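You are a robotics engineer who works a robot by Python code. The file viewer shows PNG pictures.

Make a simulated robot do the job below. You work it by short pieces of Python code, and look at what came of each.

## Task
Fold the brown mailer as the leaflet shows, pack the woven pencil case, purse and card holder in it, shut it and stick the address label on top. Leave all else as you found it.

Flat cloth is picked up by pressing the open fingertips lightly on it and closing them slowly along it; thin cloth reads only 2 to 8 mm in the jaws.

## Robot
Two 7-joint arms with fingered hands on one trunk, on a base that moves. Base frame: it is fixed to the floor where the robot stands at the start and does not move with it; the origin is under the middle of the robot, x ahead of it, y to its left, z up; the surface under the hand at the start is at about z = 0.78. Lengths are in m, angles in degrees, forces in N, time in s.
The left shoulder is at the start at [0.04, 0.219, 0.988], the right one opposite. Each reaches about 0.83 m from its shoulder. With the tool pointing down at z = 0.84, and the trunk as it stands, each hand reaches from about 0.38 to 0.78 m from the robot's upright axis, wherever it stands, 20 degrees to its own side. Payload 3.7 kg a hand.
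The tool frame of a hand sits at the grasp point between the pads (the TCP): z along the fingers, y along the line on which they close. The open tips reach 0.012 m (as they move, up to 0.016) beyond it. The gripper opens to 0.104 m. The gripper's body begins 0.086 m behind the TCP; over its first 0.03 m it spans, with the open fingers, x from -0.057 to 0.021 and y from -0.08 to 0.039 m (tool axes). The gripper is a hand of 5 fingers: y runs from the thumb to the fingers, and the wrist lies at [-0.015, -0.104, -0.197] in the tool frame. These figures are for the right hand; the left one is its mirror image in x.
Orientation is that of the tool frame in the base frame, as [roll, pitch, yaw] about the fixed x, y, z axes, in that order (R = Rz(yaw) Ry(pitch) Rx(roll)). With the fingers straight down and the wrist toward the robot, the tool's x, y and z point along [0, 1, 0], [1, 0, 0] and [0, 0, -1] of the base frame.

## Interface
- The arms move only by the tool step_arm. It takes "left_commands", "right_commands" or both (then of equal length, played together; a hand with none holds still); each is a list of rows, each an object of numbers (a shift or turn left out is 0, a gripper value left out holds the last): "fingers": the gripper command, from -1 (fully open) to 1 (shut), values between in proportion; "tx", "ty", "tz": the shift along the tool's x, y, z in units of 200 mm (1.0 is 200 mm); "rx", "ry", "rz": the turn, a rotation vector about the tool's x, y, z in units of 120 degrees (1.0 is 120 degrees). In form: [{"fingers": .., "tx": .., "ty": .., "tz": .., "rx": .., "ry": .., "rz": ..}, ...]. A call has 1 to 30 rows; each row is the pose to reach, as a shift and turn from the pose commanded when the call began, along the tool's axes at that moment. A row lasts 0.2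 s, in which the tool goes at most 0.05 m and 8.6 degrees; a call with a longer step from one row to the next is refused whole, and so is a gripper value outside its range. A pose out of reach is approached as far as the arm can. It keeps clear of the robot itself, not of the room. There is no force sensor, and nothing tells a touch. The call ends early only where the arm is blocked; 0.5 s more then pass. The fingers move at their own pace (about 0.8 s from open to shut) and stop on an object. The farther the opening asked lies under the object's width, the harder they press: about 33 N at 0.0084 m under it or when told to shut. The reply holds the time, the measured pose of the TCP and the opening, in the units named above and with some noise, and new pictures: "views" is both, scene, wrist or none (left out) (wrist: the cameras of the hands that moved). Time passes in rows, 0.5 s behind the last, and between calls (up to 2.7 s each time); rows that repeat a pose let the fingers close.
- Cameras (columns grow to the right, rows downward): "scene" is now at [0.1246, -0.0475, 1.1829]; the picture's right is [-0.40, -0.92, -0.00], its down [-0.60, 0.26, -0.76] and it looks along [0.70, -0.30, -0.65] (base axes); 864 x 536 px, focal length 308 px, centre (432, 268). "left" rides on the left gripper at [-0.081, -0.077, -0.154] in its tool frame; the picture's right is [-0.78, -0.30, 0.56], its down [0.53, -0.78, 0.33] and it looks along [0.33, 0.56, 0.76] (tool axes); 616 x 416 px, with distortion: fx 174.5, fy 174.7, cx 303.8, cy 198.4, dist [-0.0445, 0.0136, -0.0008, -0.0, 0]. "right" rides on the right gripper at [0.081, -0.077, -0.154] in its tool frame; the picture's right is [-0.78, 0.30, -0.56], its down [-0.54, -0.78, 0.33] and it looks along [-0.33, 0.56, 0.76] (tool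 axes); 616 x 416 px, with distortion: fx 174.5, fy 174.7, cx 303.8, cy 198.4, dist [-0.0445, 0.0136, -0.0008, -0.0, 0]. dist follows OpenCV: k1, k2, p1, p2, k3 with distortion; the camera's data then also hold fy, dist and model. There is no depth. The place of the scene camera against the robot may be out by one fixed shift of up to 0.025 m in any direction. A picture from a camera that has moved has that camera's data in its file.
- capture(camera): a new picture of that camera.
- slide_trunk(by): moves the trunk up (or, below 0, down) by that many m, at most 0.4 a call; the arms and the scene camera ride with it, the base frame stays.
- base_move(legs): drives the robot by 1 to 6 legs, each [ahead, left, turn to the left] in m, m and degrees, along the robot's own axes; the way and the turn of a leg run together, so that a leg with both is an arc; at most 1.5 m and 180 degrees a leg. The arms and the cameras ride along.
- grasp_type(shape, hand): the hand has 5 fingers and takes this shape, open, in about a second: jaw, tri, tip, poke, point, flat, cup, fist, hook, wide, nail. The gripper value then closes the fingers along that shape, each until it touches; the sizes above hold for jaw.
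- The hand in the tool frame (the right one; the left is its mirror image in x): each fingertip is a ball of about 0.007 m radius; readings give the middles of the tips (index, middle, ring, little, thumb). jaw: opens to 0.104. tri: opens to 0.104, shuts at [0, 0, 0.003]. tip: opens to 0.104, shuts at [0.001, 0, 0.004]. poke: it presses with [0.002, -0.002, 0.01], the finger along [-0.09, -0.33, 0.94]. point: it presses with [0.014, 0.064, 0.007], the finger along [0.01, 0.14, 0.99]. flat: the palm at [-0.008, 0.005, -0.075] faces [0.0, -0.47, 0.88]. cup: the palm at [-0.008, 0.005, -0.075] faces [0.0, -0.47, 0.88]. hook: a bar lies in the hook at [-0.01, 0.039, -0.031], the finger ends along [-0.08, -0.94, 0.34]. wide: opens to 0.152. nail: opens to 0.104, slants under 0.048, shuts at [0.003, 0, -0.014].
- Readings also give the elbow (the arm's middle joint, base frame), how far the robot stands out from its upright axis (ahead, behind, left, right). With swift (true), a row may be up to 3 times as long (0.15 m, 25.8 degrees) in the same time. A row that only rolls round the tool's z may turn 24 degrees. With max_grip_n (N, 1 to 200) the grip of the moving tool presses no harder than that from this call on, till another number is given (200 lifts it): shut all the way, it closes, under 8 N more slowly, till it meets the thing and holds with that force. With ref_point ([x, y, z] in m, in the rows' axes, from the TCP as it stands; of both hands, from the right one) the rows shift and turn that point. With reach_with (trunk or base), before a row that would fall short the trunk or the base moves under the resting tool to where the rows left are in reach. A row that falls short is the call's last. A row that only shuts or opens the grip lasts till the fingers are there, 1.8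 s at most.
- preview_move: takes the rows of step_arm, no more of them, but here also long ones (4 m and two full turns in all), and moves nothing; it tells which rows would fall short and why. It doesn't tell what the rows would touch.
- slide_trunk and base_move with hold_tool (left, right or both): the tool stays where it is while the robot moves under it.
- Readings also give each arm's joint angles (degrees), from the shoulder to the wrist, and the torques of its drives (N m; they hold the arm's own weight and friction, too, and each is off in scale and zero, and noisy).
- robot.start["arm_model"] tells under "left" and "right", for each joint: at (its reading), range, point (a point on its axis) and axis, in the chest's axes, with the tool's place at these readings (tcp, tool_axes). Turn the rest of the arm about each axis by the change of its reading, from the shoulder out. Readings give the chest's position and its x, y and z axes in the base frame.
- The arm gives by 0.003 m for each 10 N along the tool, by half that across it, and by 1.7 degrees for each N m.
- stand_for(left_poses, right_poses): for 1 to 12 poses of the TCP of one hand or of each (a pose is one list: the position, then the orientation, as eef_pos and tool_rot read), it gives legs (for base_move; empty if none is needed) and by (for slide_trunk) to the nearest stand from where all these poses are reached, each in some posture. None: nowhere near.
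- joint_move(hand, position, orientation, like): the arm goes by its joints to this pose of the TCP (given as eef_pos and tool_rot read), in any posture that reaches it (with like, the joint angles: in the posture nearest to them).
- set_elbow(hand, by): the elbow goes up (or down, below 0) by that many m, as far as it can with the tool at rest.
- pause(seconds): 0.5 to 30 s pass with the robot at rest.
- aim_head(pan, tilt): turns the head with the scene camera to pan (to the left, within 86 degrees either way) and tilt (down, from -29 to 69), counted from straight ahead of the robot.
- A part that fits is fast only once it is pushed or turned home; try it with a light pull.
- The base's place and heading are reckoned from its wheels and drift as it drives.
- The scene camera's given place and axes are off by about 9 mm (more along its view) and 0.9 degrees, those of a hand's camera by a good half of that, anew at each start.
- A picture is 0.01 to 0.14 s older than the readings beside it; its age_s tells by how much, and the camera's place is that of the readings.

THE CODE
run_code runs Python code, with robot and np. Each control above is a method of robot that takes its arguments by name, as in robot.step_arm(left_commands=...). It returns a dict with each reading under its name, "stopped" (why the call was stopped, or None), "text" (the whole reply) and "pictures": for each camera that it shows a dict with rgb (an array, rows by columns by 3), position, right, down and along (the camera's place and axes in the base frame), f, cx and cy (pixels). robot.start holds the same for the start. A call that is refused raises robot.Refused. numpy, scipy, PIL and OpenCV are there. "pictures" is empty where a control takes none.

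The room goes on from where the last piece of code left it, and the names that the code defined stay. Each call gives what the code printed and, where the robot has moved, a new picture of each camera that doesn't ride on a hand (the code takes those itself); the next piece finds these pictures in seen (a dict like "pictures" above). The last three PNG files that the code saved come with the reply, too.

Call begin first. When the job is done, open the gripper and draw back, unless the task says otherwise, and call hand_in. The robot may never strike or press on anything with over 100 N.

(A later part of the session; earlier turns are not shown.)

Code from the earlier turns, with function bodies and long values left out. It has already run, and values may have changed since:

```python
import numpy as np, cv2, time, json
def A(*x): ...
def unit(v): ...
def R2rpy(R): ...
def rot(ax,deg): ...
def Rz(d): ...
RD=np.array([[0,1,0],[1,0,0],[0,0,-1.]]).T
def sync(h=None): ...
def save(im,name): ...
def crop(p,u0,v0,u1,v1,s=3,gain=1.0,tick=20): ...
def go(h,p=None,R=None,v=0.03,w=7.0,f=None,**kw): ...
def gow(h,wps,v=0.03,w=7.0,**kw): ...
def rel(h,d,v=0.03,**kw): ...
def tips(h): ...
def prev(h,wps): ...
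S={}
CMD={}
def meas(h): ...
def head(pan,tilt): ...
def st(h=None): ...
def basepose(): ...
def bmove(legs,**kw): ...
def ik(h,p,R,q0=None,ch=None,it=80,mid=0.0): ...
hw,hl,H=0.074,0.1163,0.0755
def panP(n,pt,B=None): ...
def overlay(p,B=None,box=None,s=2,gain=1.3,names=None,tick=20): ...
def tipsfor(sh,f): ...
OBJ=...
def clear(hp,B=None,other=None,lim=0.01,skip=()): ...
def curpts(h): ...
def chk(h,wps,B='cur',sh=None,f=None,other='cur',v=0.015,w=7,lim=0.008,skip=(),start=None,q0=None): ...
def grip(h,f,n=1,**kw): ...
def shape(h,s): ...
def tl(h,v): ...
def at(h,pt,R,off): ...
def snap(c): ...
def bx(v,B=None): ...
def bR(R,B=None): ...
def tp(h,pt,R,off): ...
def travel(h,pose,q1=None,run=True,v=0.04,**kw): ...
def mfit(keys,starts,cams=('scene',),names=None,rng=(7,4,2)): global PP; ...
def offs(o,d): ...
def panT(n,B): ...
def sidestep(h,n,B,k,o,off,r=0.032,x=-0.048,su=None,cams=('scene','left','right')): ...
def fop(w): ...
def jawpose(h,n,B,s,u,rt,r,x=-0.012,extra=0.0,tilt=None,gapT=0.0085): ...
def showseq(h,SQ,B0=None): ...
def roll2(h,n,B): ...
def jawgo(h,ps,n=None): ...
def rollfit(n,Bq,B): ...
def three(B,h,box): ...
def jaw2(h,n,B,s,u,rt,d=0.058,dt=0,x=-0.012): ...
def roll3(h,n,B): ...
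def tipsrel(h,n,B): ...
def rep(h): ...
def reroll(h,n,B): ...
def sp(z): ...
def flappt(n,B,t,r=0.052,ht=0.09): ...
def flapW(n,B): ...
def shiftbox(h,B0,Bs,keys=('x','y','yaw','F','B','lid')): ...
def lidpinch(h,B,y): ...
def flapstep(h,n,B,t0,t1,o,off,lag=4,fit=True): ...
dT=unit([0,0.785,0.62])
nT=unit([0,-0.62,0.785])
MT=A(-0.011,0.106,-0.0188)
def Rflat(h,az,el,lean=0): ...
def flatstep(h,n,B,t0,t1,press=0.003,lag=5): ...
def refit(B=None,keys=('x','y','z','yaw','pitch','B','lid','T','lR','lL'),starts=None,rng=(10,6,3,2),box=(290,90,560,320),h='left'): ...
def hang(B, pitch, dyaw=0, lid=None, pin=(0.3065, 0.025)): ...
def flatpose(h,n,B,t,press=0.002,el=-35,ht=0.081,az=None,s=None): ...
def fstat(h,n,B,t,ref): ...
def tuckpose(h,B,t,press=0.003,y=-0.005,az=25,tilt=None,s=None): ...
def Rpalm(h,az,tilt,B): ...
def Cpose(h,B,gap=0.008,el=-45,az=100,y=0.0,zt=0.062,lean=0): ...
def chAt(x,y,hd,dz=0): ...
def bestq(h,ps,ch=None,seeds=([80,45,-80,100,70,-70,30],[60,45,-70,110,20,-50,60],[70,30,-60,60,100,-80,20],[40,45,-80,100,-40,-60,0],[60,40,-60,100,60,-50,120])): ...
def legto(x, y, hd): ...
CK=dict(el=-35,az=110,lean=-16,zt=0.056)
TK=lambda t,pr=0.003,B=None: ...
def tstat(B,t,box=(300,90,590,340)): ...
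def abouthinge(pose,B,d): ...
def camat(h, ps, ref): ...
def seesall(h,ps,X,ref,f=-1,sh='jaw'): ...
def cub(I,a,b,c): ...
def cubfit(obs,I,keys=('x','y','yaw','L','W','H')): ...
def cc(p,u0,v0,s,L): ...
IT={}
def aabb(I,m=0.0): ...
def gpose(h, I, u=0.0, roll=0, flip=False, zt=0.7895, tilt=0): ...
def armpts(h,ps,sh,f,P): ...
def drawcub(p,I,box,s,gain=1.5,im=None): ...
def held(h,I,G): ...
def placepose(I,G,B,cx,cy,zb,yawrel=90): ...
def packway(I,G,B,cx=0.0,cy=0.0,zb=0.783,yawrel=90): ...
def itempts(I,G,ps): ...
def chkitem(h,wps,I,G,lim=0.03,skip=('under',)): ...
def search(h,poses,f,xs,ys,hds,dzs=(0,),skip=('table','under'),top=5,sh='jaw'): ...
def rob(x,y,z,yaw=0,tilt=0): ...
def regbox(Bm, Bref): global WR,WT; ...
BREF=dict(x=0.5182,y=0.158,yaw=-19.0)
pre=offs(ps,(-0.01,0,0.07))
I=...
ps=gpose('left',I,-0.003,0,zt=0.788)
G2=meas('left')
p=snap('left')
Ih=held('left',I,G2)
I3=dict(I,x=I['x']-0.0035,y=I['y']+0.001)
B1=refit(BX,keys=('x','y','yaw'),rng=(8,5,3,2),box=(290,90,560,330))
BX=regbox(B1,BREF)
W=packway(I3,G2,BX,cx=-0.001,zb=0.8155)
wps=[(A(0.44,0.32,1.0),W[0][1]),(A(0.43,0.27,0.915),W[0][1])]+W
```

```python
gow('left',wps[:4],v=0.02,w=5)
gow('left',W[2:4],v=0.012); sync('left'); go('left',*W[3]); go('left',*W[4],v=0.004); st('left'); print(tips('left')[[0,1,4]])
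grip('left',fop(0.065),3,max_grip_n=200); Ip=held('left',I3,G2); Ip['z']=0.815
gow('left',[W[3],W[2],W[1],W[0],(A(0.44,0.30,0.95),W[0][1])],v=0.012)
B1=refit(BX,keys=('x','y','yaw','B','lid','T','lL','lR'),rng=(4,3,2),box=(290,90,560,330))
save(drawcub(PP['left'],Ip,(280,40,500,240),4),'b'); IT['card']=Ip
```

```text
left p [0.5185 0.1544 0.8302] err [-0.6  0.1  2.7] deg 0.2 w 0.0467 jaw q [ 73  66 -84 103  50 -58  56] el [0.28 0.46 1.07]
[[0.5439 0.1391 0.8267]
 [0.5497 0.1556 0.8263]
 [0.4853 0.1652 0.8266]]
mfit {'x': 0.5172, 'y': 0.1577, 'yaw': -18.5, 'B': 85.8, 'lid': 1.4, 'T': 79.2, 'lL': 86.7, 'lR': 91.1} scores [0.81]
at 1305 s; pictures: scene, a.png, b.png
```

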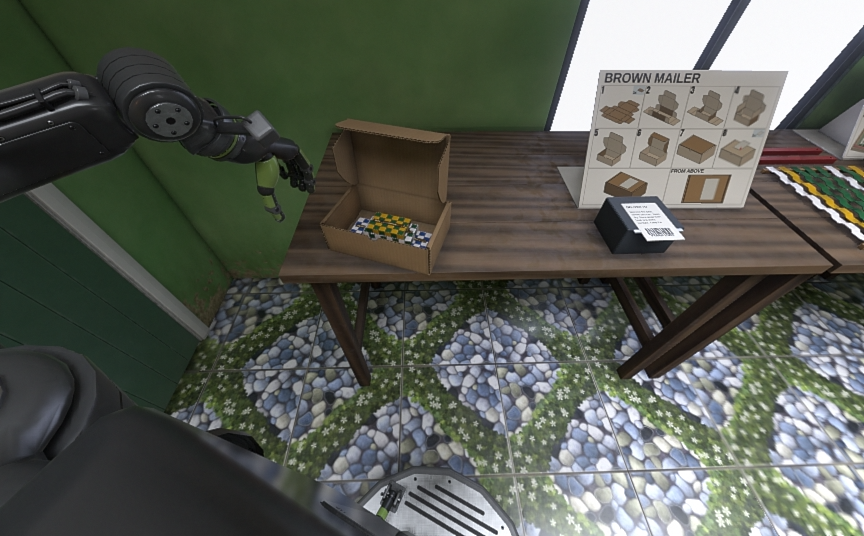

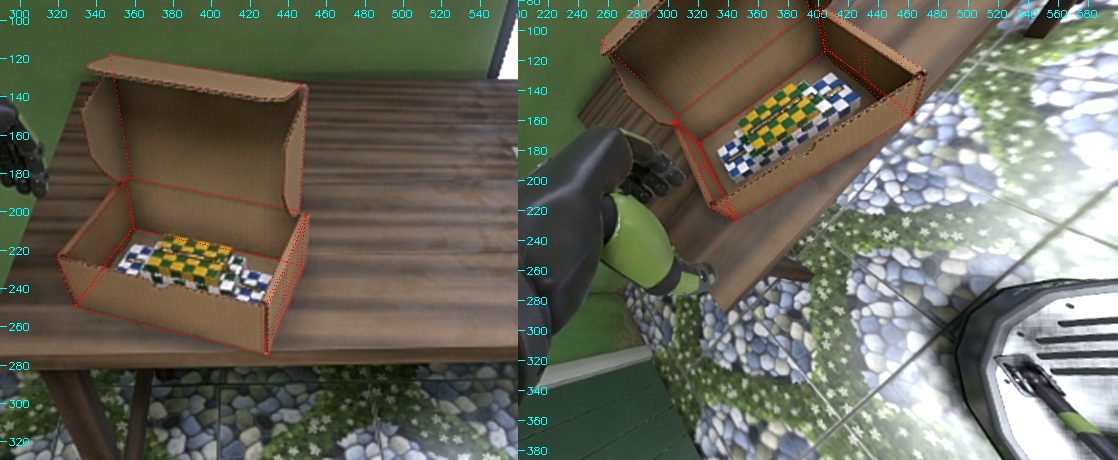

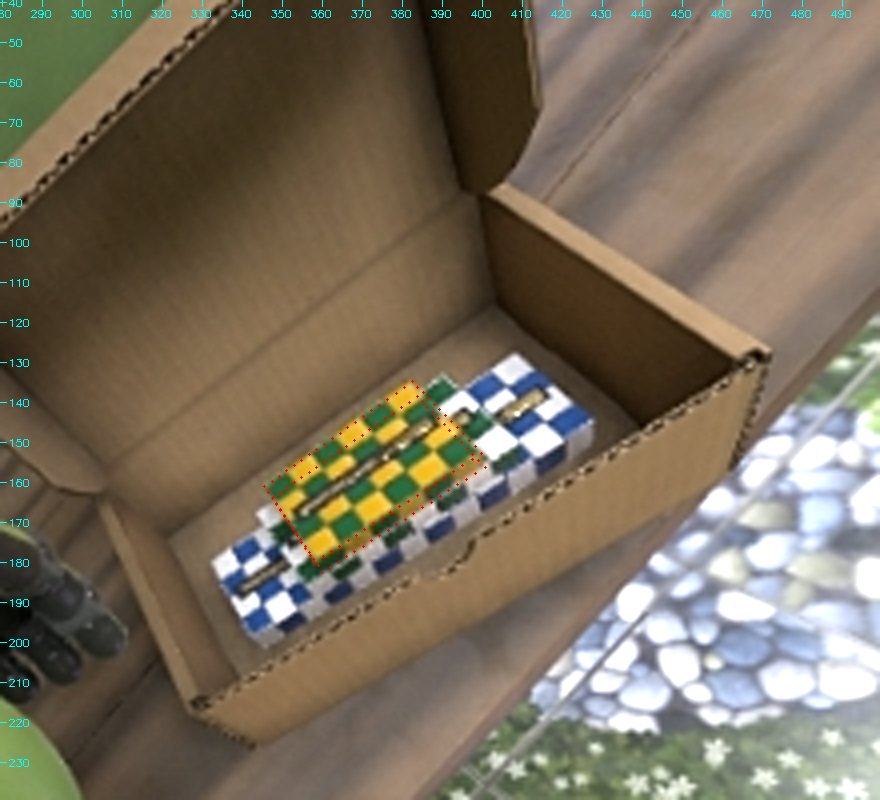

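```python
BX=dict(BX,B=86,lid=1.5,T=78,lL=87,lR=91)
rel('left',[-0.02,0.04,0.05])
r=bmove([[0,0,49.5]]); head(-22,50)
B1=refit(BX,keys=('x','y','yaw'),starts=[BX,dict(BX,y=BX['y']+0.02,yaw=BX['yaw']+2)],rng=(10,6,3,2),box=(290,90,560,330),h='right'); BX=regbox(B1,BREF); st(); print(basepose()[0],R2rpy(basepose()[1]))
```

```text
base [-0.1071  0.0853  0.    ] 24.219547143595552
mfit {'x': 0.5161, 'y': 0.1756, 'yaw': -17.2} scores [0.79, 0.79]
regbox -1.70
left p [0.0466 0.6517 1.0019] err [ 0.3 -0.1  0. ] deg 0.0 w 0.0659 jaw q [ 86 104 -68 121  85 -72  26] el [-0.33  0.57  1.12]
right p [ 0.3534 -0.1564  1.0004] err [-0.  -0.2 -0.1] deg 0.0 w 0.0636 jaw q [ 128  110 -101  142   68  -83   46] el [ 0.07 -0.4   1.05]
[-0.1074  0.0862  0.    ] [ 0.     0.    22.522]
at 1311 s; pictures: scene, a.png
```

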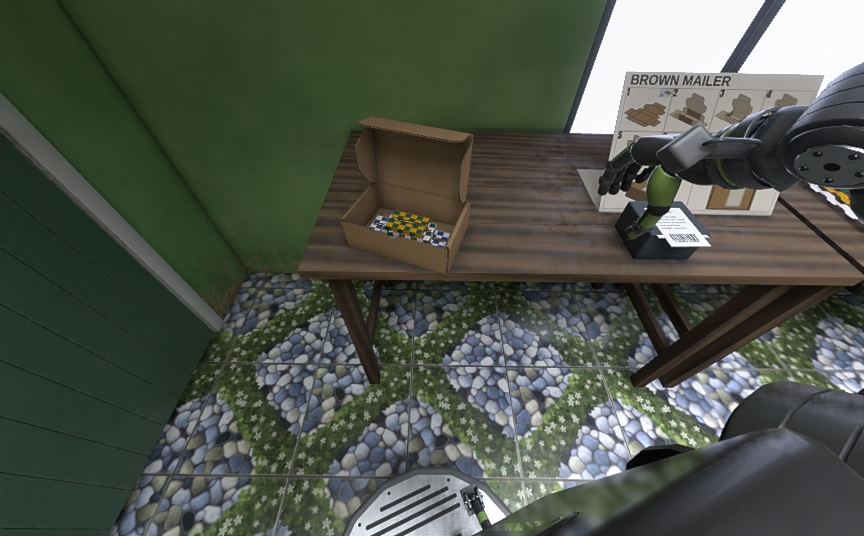

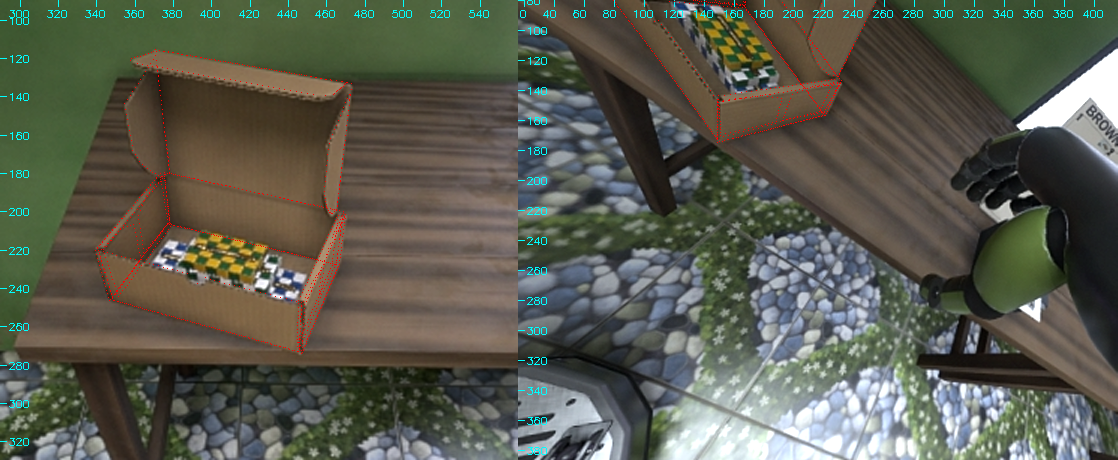

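```python
r=bmove([legto(0.0,0.12,R2rpy(basepose()[1])[2])]); head(-20,50)
B1=refit(BX,keys=('x','y','yaw'),rng=(8,5,3,2),box=(290,90,580,340),h='right'); BX=regbox(B1,BREF)
shape('right','flat'); shape('left','flat')
def closepose(B,lam,th,r=0.04,y=-0.003,az=22,tilt=None,gap=0.0075,h='left'):
    Bt=dict(B,lid=lam,T=th); tilt=np.interp(lam,[0,40,80],[2,6,10]) if tilt is None else tilt
    R=Rpalm(h,az,tilt,B); T=tl(h,tipsfor('flat',1)[:3])@R.T; t,Q=panT('T',Bt)
    p=t+Q@A(0.2935+r,y,0)-(T[1]+T[2])/2; g=(-(p+T-t)@Q[:,2]).min(); return (p-Q[:,2]*(gap-g),R)
BN=dict(BX,B=88); q=[75,20,-86,108,22,-32,54]
for lam,th in((2,78),(8,100),(20,106),(40,106),(58,107),(66,106),(75,99)):
    ps=closepose(BN,lam,th); q,ep,er,P=ik('left',*ps,q,mid=0.2); Bt=dict(BN,lid=lam,T=th)
    print(lam,th,np.round(ps[0],3),np.round(q).astype(int),round(ep,4),np.round(P[3],2),'tip',np.round((panP('T',(0.3635,0),Bt)-bx([0,0,0]))@bR(np.eye(3)),4),clear(armpts('left',ps,'flat',1,P),Bt,None,0.01,skip=('under',)))
ps=Cpose('right',BN,**CK); Q=bR(np.eye(3),BN); pre=offs(ps,Q@A(0.02,-0.14,0.03)); q,c,P=bestq('right',pre,seeds=([56,76,-65,66,143,-92,4],)); print(np.round(q),c); print(np.round(bestq('right',ps,seeds=(q,))[0]))
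```

```text
base [0.0002 0.1225 0.    ] 22.721990704345785
mfit {'x': 0.5171, 'y': 0.1584, 'yaw': -19.1} scores [0.81]
regbox 0.03
2 78 [0.491 0.175 0.943] [ 76  23 -86 105  34 -26  42] 0.0 [0.18 0.55 1.03] tip [ 0.0082 -0.      1.0152] {'T': ('f3', -3)}
8 100 [0.472 0.181 0.918] [ 68  25 -81 108  34 -29  36] 0.0 [0.16 0.56 1.  ] tip [-0.0057 -0.      0.9806] {'T': ('f1', -1)}
20 106 [0.446 0.19  0.901] [ 61  29 -77 113  34 -31  31] 0.0 [0.13 0.56 0.97] tip [-0.0259 -0.      0.9545] {'T': ('f1', -1)}
40 106 [0.409 0.203 0.869] [ 53  33 -75 119  32 -33  28] 0.0 [0.1  0.57 0.94] tip [-0.0532 -0.      0.9135] {'T': ('f1', 0)}
58 107 [0.388 0.21  0.83 ] [ 46  35 -73 119  31 -32  23] 0.0 [0.07 0.57 0.92] tip [-0.0632 -0.      0.8702] {'T': ('f1', -1)}
66 106 [0.382 0.212 0.811] [ 42  35 -72 118  31 -31  20] 0.0 [0.05 0.57 0.91] tip [-0.0649 -0.      0.8508] {'T': ('f1', 0)}
75 99 [0.374 0.215 0.791] [ 38  35 -70 117  32 -30  16] 0.0 [0.04 0.56 0.9 ] tip [-0.0708  0.      0.8294] {'F': ('f1', -5), 'T': ('f1', 0)}
[ 37.  75. -39.  76. 139. -87.  23.] 3.6271728328110937
[ 41.  52. -32.  76. 117. -83.  37.]
at 1316 s; pictures: scene, a.png
```

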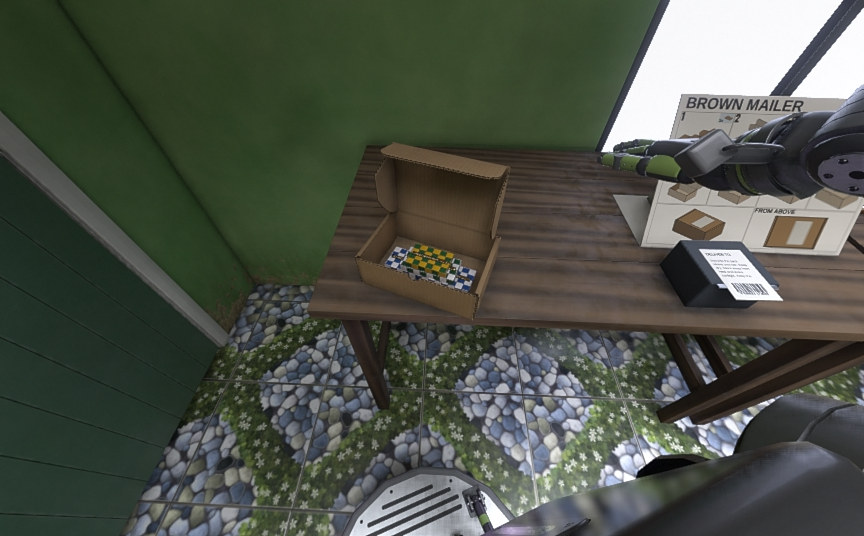

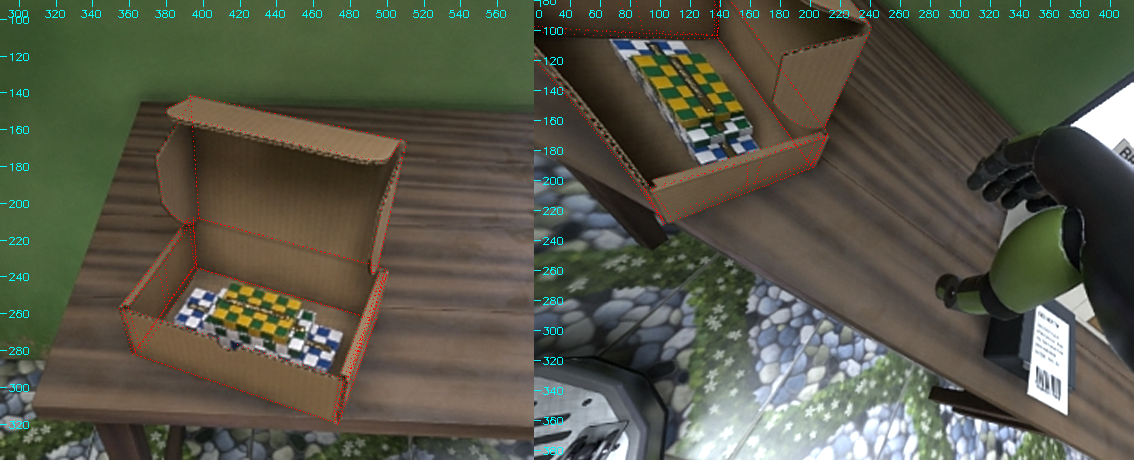

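```python
travel('right',pre,q)
BN=dict(BX,B=86); ps=Cpose('right',BN,**CK)
wps=[offs(ps,Q@A(0.02,-0.12,0.02)),offs(ps,Q@A(0.02,0,0)),offs(ps,Q@A(0.004,0,0))]
chk('right',wps,B=BN,f=1); gow('right',wps,v=0.02)
pl=offs(closepose(BN,1.5,78,r=0.038),(0,0,0.03)); q,c,P=bestq('left',pl,seeds=([76,23,-86,105,34,-26,42],)); print(np.round(q),c)
travel('left',pl,q); st()
B1=refit(BN,keys=('x','y','yaw','B','lid','T'),rng=(5,3,2),h='left',box=(290,90,580,340))
save(np.hstack([overlay(PP['left'],B1,box=(150,50,616,400),s=1.5),overlay(PP['right'],B1,box=(50,0,516,350),s=1.5)]),'b')
```

```text
jplan cost 32.9 worst 0.003
r [ 0.505 -0.031  0.924] m18  
r [0.545 0.082 0.904] m23  
r [0.53  0.088 0.904] m28  B:f1/4 lid:f4/0 lR:f4/6
[ 77.  22. -81. 104.  43. -29.  35.] 0.6502138399106306
jplan cost 6.8 worst 0.000
left p [0.5036 0.1732 0.9748] err [1.2 2.6 0.8] deg 0.4 w 0.0 flat q [ 68  20 -70 105  46 -36  23] el [0.18 0.54 1.  ]
right p [0.5307 0.0844 0.9032] err [ 1.2 -3.3 -1.2] deg 0.2 w 0.0002 flat q [ 73  63 -87  76 148 -67  22] el [ 0.37 -0.25  1.06]
mfit {'x': 0.5183, 'y': 0.1576, 'yaw': -19.0, 'B': 86.8, 'lid': 1.3, 'T': 77.8} scores [0.82]
at 1330 s; pictures: scene, a.png, b.png
```

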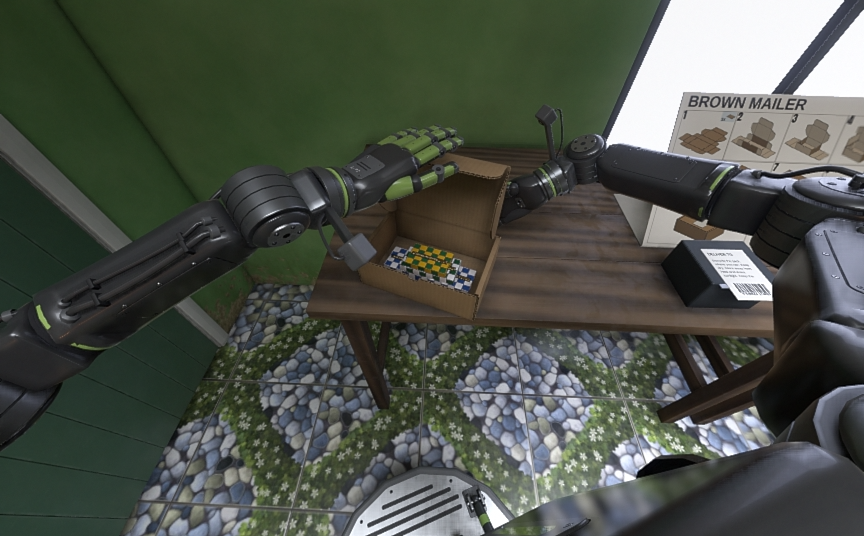

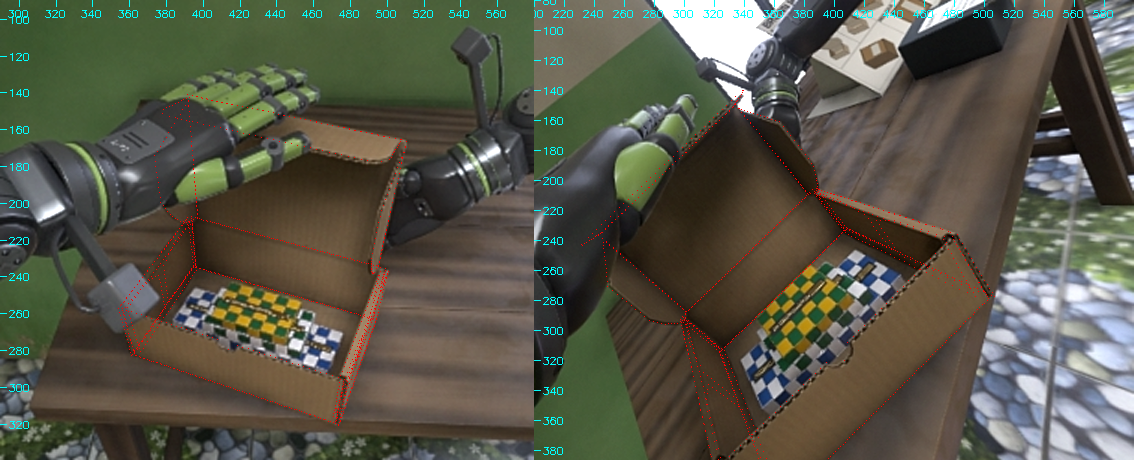

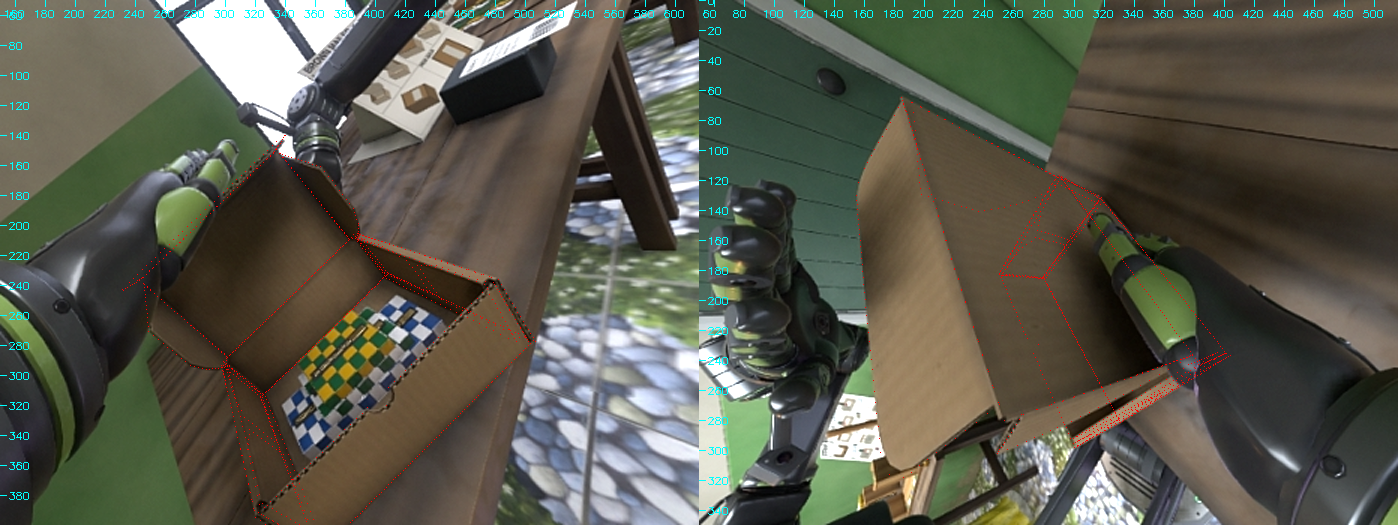

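```python
BN=dict(B1,B=87.5)
sync('right'); go('right',*Cpose('right',BN,gap=0.0075,**CK),v=0.005)
sync('left'); go('left',*offs(closepose(BN,1.5,78,r=0.046),(0,0,0.008)),v=0.01)
gow('left',[closepose(BN,l,t,r=0.046) for l,t in((1.5,80),(3,90),(6,99),(12,104),(18,105))],v=0.007)
def cstat(B,lam,th):
    Bn=refit(B,keys=('x','y','yaw','B','lid','T'),starts=[dict(B,lid=lam+dl,T=th+dt) for dl,dt in((0,0),(5,-4),(-5,-6),(0,-12),(-10,-15))],h='left',box=(290,110,580,360),rng=(7,4,2))
    t,Q=panT('T',Bn); print('tips on tuck',np.round(((tips('left')[:3]-t)@Q-A(0.2935,0,0))*1000).astype(int).tolist(),'tuck tip',np.round((panP('T',(0.3635,0),Bn)-bx([0,0,0],Bn))@bR(np.eye(3),Bn),4)); st()
    save(np.hstack([overlay(PP['left'],Bn,box=(150,50,616,400),s=1.5),overlay(PP['right'],Bn,box=(0,30,466,380),s=1.5)]),'b'); return Bn
B1=cstat(BN,20,103)
```

```text
mfit {'x': 0.5117, 'y': 0.1598, 'yaw': -19.5, 'B': 91.2, 'lid': 13.0, 'T': 107.3} scores [0.82, 0.82, 0.81, 0.81]
tips on tuck [[57, -32, -9], [38, -16, -6], [38, 9, -7]] tuck tip [-0.0225  0.      0.9598]
left p [0.4467 0.1881 0.9033] err [ 0.2 -1.3  1.2] deg 0.8 w 0.0 flat q [ 55  28 -71 115  35 -34  25] el [0.12 0.55 0.94]
right p [0.5217 0.0921 0.9048] err [-2.4  2.9  0. ] deg 0.6 w 0.0002 flat q [ 74  63 -87  78 148 -66  24] el [ 0.37 -0.25  1.06]
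at 1336 s; pictures: scene, a.png, b.png
```

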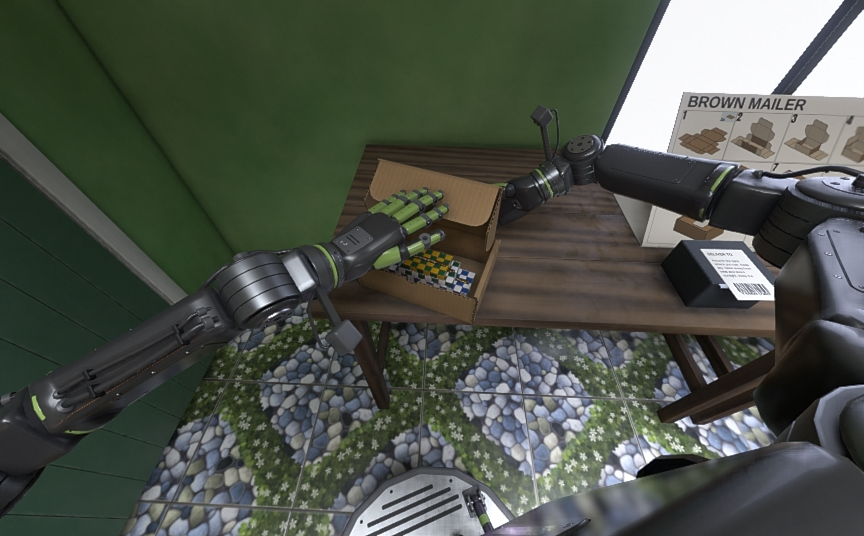

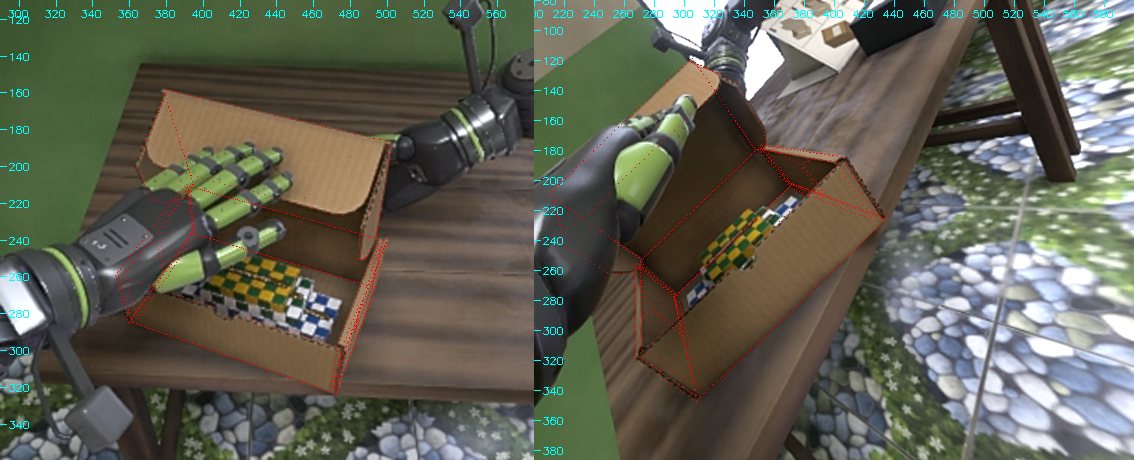

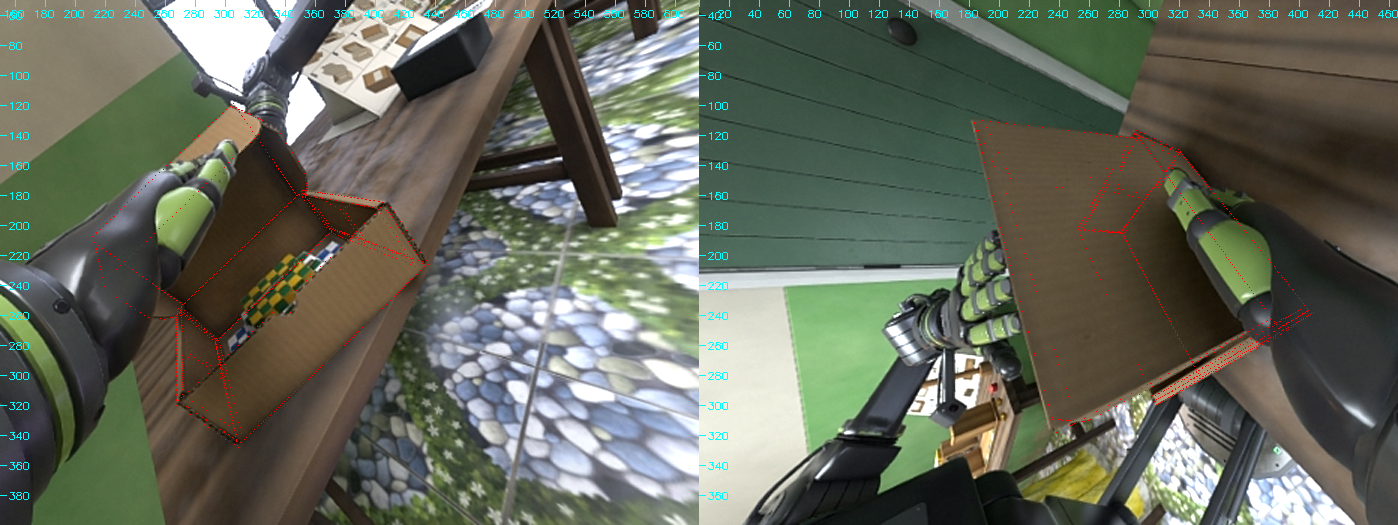

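```python
def arcpose(B,T0,d,dr=0,tilt=6,az=22):
    t=panP('B',(hw+H,0),B); ax=bR(np.eye(3),B)@A(0,-1,0); v=T0-t; vr=v-ax*(v@ax); v=v+unit(vr)*dr
    R=Rpalm('left',az,tilt,BN); of=tipsfor('flat',1)[1:3].mean(0); return tp('left',t+rot(ax,d)@v,R,of)
def cmdtip(): return CMD['left'][0]+CMD['left'][1]@tl('left',tipsfor('flat',1)[1:3].mean(0))
T0=cmdtip()
gow('left',[arcpose(B1,T0,d,0.0012,tilt=4+d*0.07) for d in (4,9,14,19)],v=0.008)
B2=cstat(B1,B1['lid']+19,105)
gow('left',[arcpose(B1,T0,d,0.0012,tilt=4+d*0.07) for d in (24,29,34)],v=0.008)
B2=cstat(B2,B2['lid']+15,B2['T'])
```

```text
mfit {'x': 0.5108, 'y': 0.1603, 'yaw': -19.4, 'B': 79.4, 'lid': 48.5, 'T': 77.2} scores [0.72, 0.72, 0.71, 0.7]
tips on tuck [[56, -33, 0], [38, -17, 3], [38, 7, 3]] tuck tip [-0.064   0.      0.9394]
left p [0.4098 0.1997 0.8765] err [ 0.  -2.6  1.1] deg 0.4 w 0.0 flat q [ 50  33 -71 120  33 -35  26] el [0.09 0.57 0.93]
right p [0.522  0.092  0.9047] err [-2.1  2.8 -0.1] deg 0.6 w 0.0002 flat q [ 74  63 -87  78 148 -66  24] el [ 0.37 -0.26  1.06]
mfit {'x': 0.5116, 'y': 0.16, 'yaw': -19.4, 'B': 80.2, 'lid': 49.0, 'T': 76.6} scores [0.69, 0.61, 0.61, 0.61]
tips on tuck [[85, -32, 21], [66, -15, 23], [66, 9, 23]] tuck tip [-0.0672  0.      0.9368]
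left p [0.3904 0.2087 0.8438] err [ 1.3 -0.9 -2.1] deg 0.3 w 0.0 flat q [ 46  36 -72 122  30 -32  25] el [0.07 0.57 0.92]
right p [0.5219 0.0921 0.9047] err [-2.2  2.8 -0.1] deg 0.6 w 0.0002 flat q [ 74  63 -87  78 148 -66  24] el [ 0.37 -0.26  1.06]
at 1339 s; pictures: scene, a.png, b.png
```

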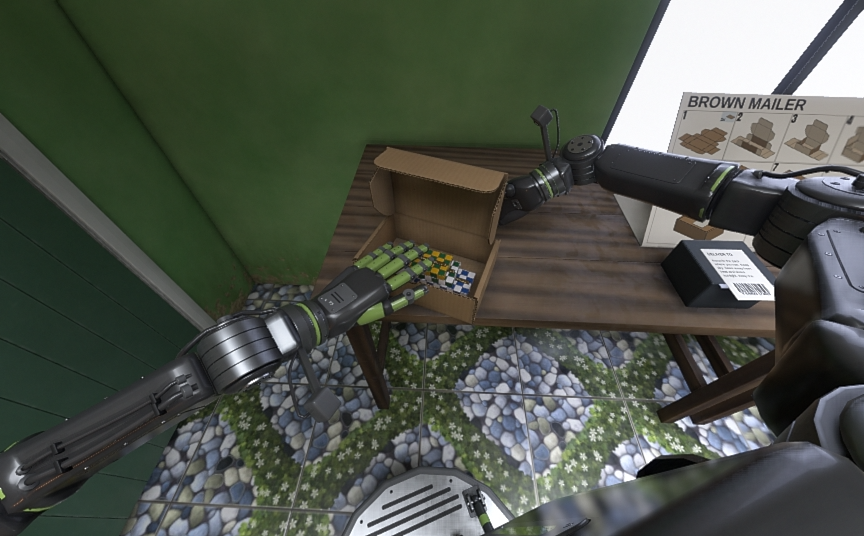

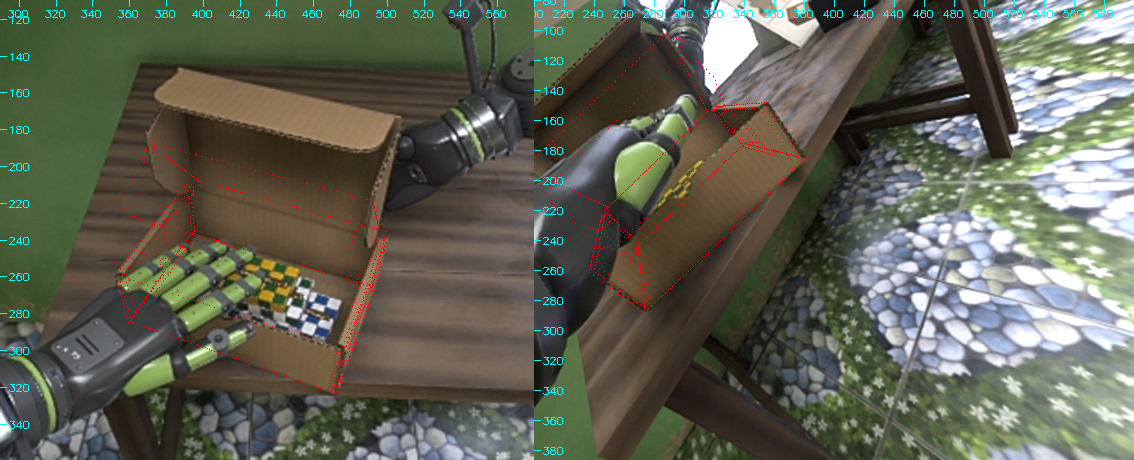

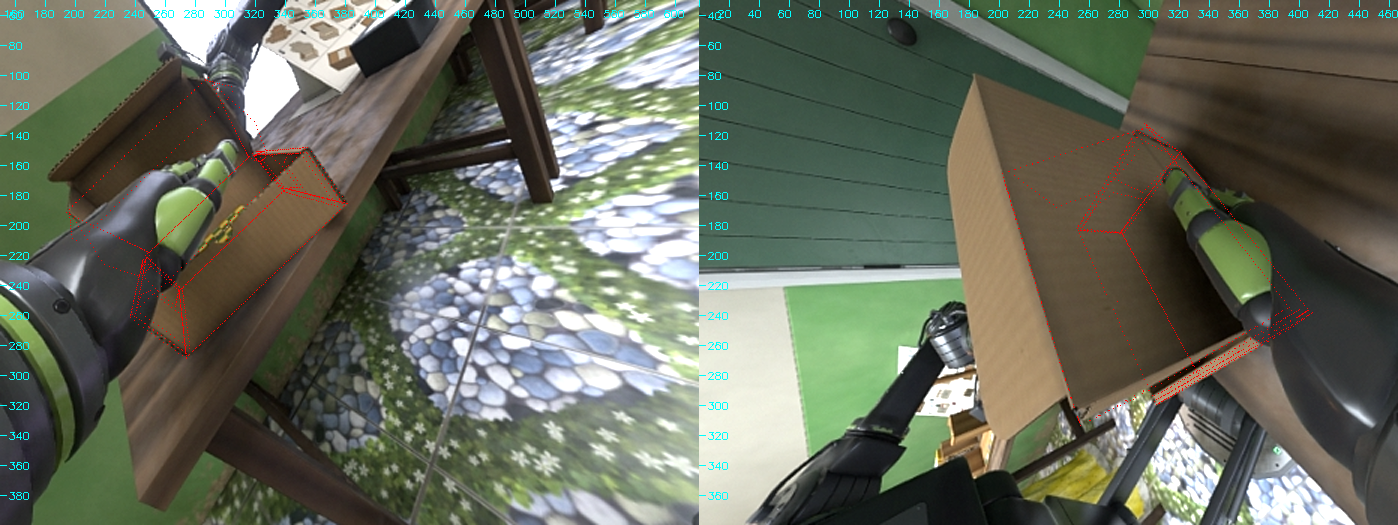

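```python
Q=bR(np.eye(3),B1)
rel('left',Q@A(-0.05,0,0.02),v=0.015); rel('left',[0,0,0.13])
B2=refit(B1,keys=('x','y','yaw','B','lid','T','lL','lR'),starts=[dict(B1,lid=l,T=t,B=88) for l,t in((5,78),(10,78),(15,80))],h='left',box=(290,110,580,360),rng=(7,4,2))
def lidpose(B,lam,press=0.002,s=0.03,tilt=None,az=22,y=-0.003,h='left'):
    Bt=dict(B,lid=lam); tilt=np.interp(lam,[0,45,80,90],[18,14,8,6]) if tilt is None else tilt
    R=Rpalm(h,az,tilt,B); nw=R@tl(h,nT); E=panP('lid',(0.2935,y,-0.001),Bt); p=at(h,E,R,MT-s*dT+0.0075*nT)
    tt,RR=panT('lid',Bt); Tm=p+tl(h,tipsfor('flat',1)[:3])@R.T; g=(-(Tm-tt)@RR[:,2]).min()
    if g<0.008: p=p-RR[:,2]*(0.008-g)
    return (p+nw*press,R)
q=A(S['left_joint angles'])
for lam in (8,25,45,65,80):
    ps=lidpose(B2,lam,0); q,ep,er,P=ik('left',*ps,q,mid=0.2); print(lam,np.round(ps[0],3),np.round(q).astype(int),clear(armpts('left',ps,'flat',1,P),dict(B2,lid=lam),curpts('right'),0.01,skip=('under',)))
```

```text
mfit {'x': 0.5123, 'y': 0.16, 'yaw': -19.1, 'B': 89.9, 'lid': 2.8, 'T': 80.4, 'lL': 92.1, 'lR': 90.6} scores [0.82, 0.82, 0.82]
8 [0.51  0.168 0.941] [ 72  14 -71  94  62 -46  16] {'lid': ('f3', -2), 'T': ('f4', -8)}
25 [0.472 0.181 0.928] [ 67  20 -70 105  56 -47  20] {'lid': ('f0', -2), 'T': ('f0', -2)}
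45 [0.435 0.194 0.898] [ 59  26 -69 114  48 -45  21] {'lid': ('f0', -2), 'T': ('f0', -2)}
65 [0.411 0.202 0.854] [ 48  30 -68 117  40 -39  18] {'lid': ('f3', -2), 'T': ('f3', -2)}
80 [0.403 0.205 0.817] [ 40  32 -68 115  35 -33  14] {'lid': ('f3', -1), 'T': ('f3', -1)}
at 1342 s; pictures: scene, a.png
```

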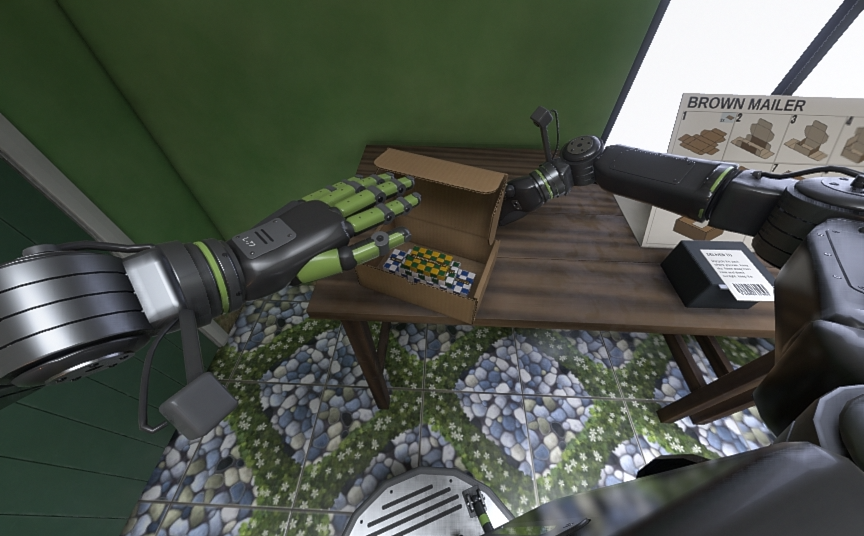

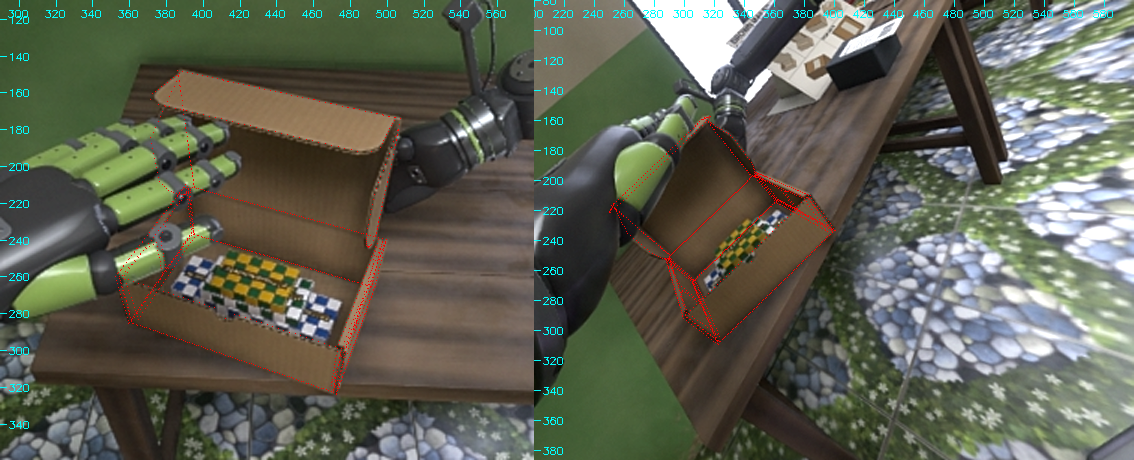

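```python
BN=dict(B2)
LP=lambda l,pr=0.002,B=None:lidpose(B or BN,l,pr,tilt=np.interp(l,[3,20,45,80,90],[30,22,14,8,6]),s=0.034)
wps=[offs(LP(3,-0.04),Q@A(-0.06,0,0.0)),LP(3,-0.035),LP(3,-0.008)]
chk('left',wps,B=BN,f=1,lim=0.015); gow('left',wps,v=0.02); sync('left'); go('left',*LP(3,-0.004))
gow('left',[LP(l) for l in (4,9,15,21,28,35)],v=0.008)
def lstat(B,lam):
    Bn=refit(B,keys=('x','y','yaw','B','lid','T','lL','lR'),starts=[dict(B,lid=lam+dl,x=B['x']+dx) for dl,dx in((0,0),(-8,0),(-16,0),(-25,0),(-8,-0.012),(5,0))],h='left',box=(290,130,580,380),rng=(7,4,2)); st()
    save(np.hstack([overlay(PP['left'],Bn,box=(150,50,616,400),s=1.5),overlay(PP['right'],Bn,box=(0,30,466,380),s=1.5)]),'b'); return Bn
B1=lstat(BN,35)
```

```text
l [0.474 0.177 0.99 ] m8  
l [0.528 0.158 0.986] m28  
l [0.517 0.164 0.962] m29  lid:f3/5 T:f3/5
mfit {'x': 0.5116, 'y': 0.16, 'yaw': -19.7, 'B': 92.0, 'lid': 33.2, 'T': 85.4, 'lL': 90.7, 'lR': 91.0} scores [0.8, 0.8, 0.7, 0.69]
left p [0.452  0.1851 0.9132] err [-0.8 -1.6 -1. ] deg 0.5 w 0.0961 flat q [ 66  24 -72 109  55 -46  22] el [0.17 0.55 0.99]
right p [0.5219 0.0922 0.9048] err [-2.3  2.9  0. ] deg 0.6 w 0.0002 flat q [ 74  63 -87  78 148 -66  24] el [ 0.37 -0.25  1.06]
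at 1349 s; pictures: scene, a.png, b.png
```

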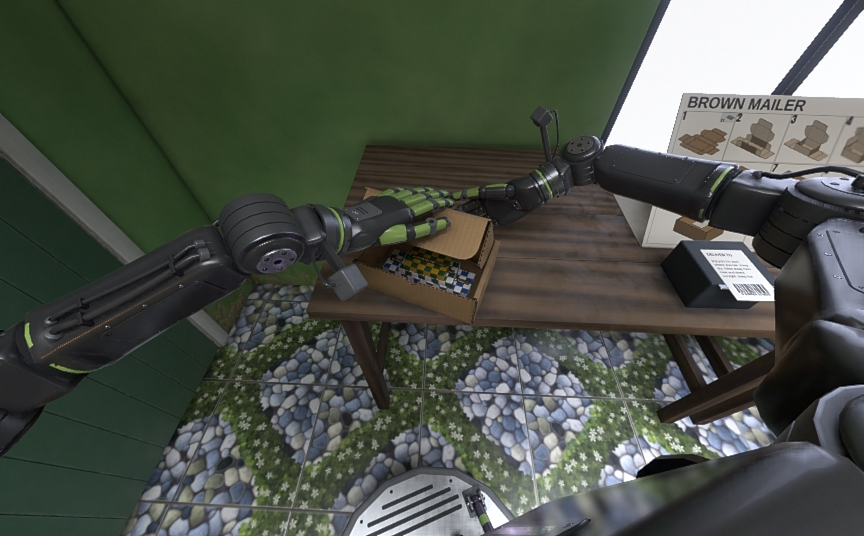

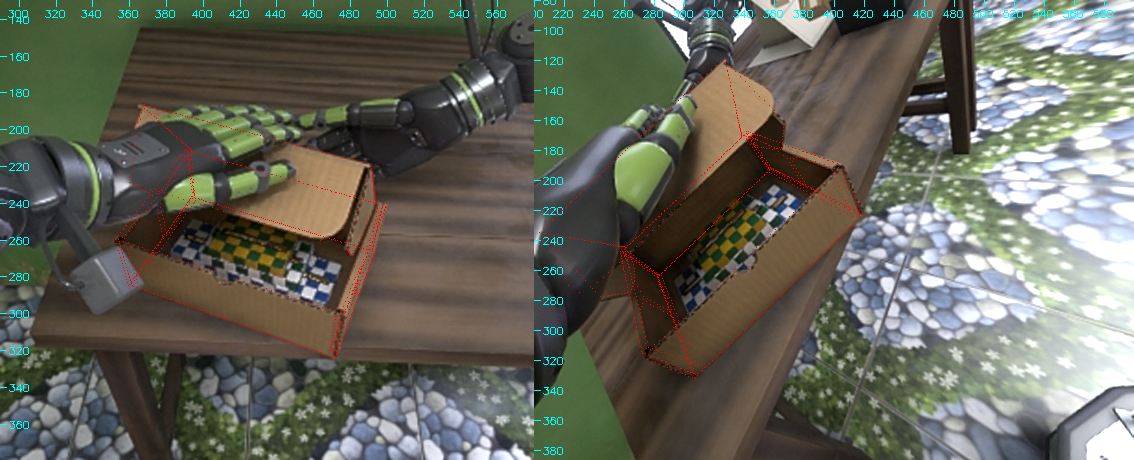

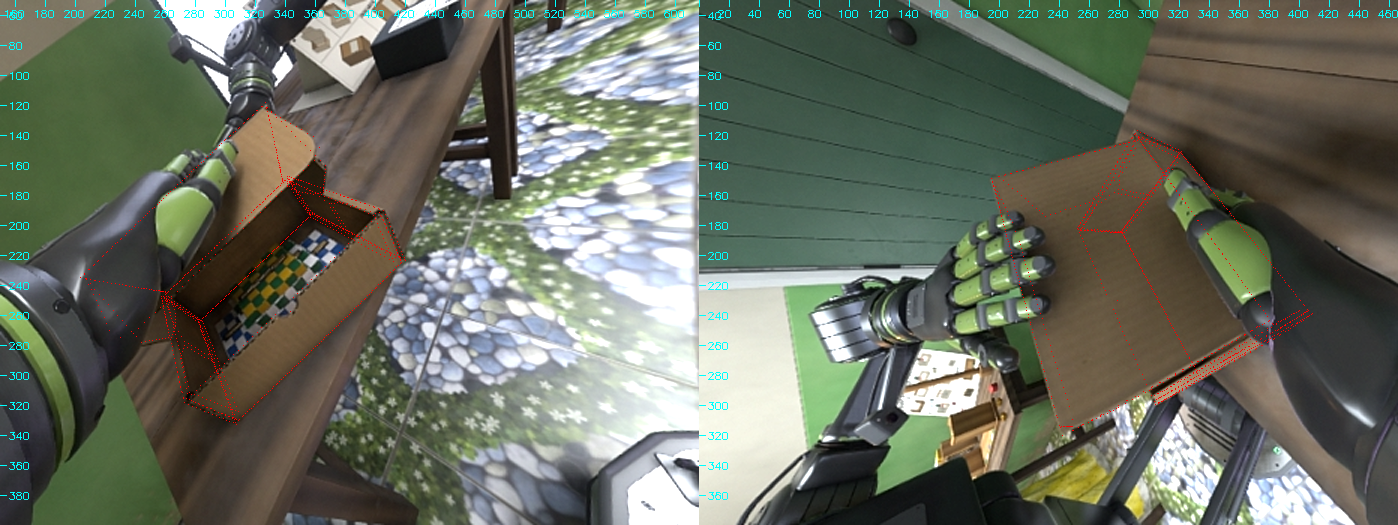

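```python
BN=dict(B1,B=91)
gow('left',[LP(l) for l in (41,48,56)],v=0.008)
B1=lstat(B1,56)
save(np.hstack([crop(PP['scene'],340,190,510,340,4,1.4,0),crop(PP['left'],220,100,420,300,3,1.4,0)]),'c')
```

```text
mfit {'x': 0.5113, 'y': 0.16, 'yaw': -19.6, 'B': 91.3, 'lid': 58.6, 'T': 81.8, 'lL': 78.6, 'lR': 88.2} scores [0.82, 0.81, 0.75, 0.63]
left p [0.4184 0.1987 0.8702] err [-1.4 -0.1  0.3] deg 0.5 w 0.0 flat q [ 56  30 -73 116  44 -39  22] el [0.12 0.56 0.95]
right p [0.522  0.0919 0.9047] err [-2.2  2.6 -0.1] deg 0.6 w 0.0002 flat q [ 74  63 -87  78 148 -66  24] el [ 0.37 -0.25  1.06]
at 1352 s; pictures: scene, a.png, b.png, c.png
```

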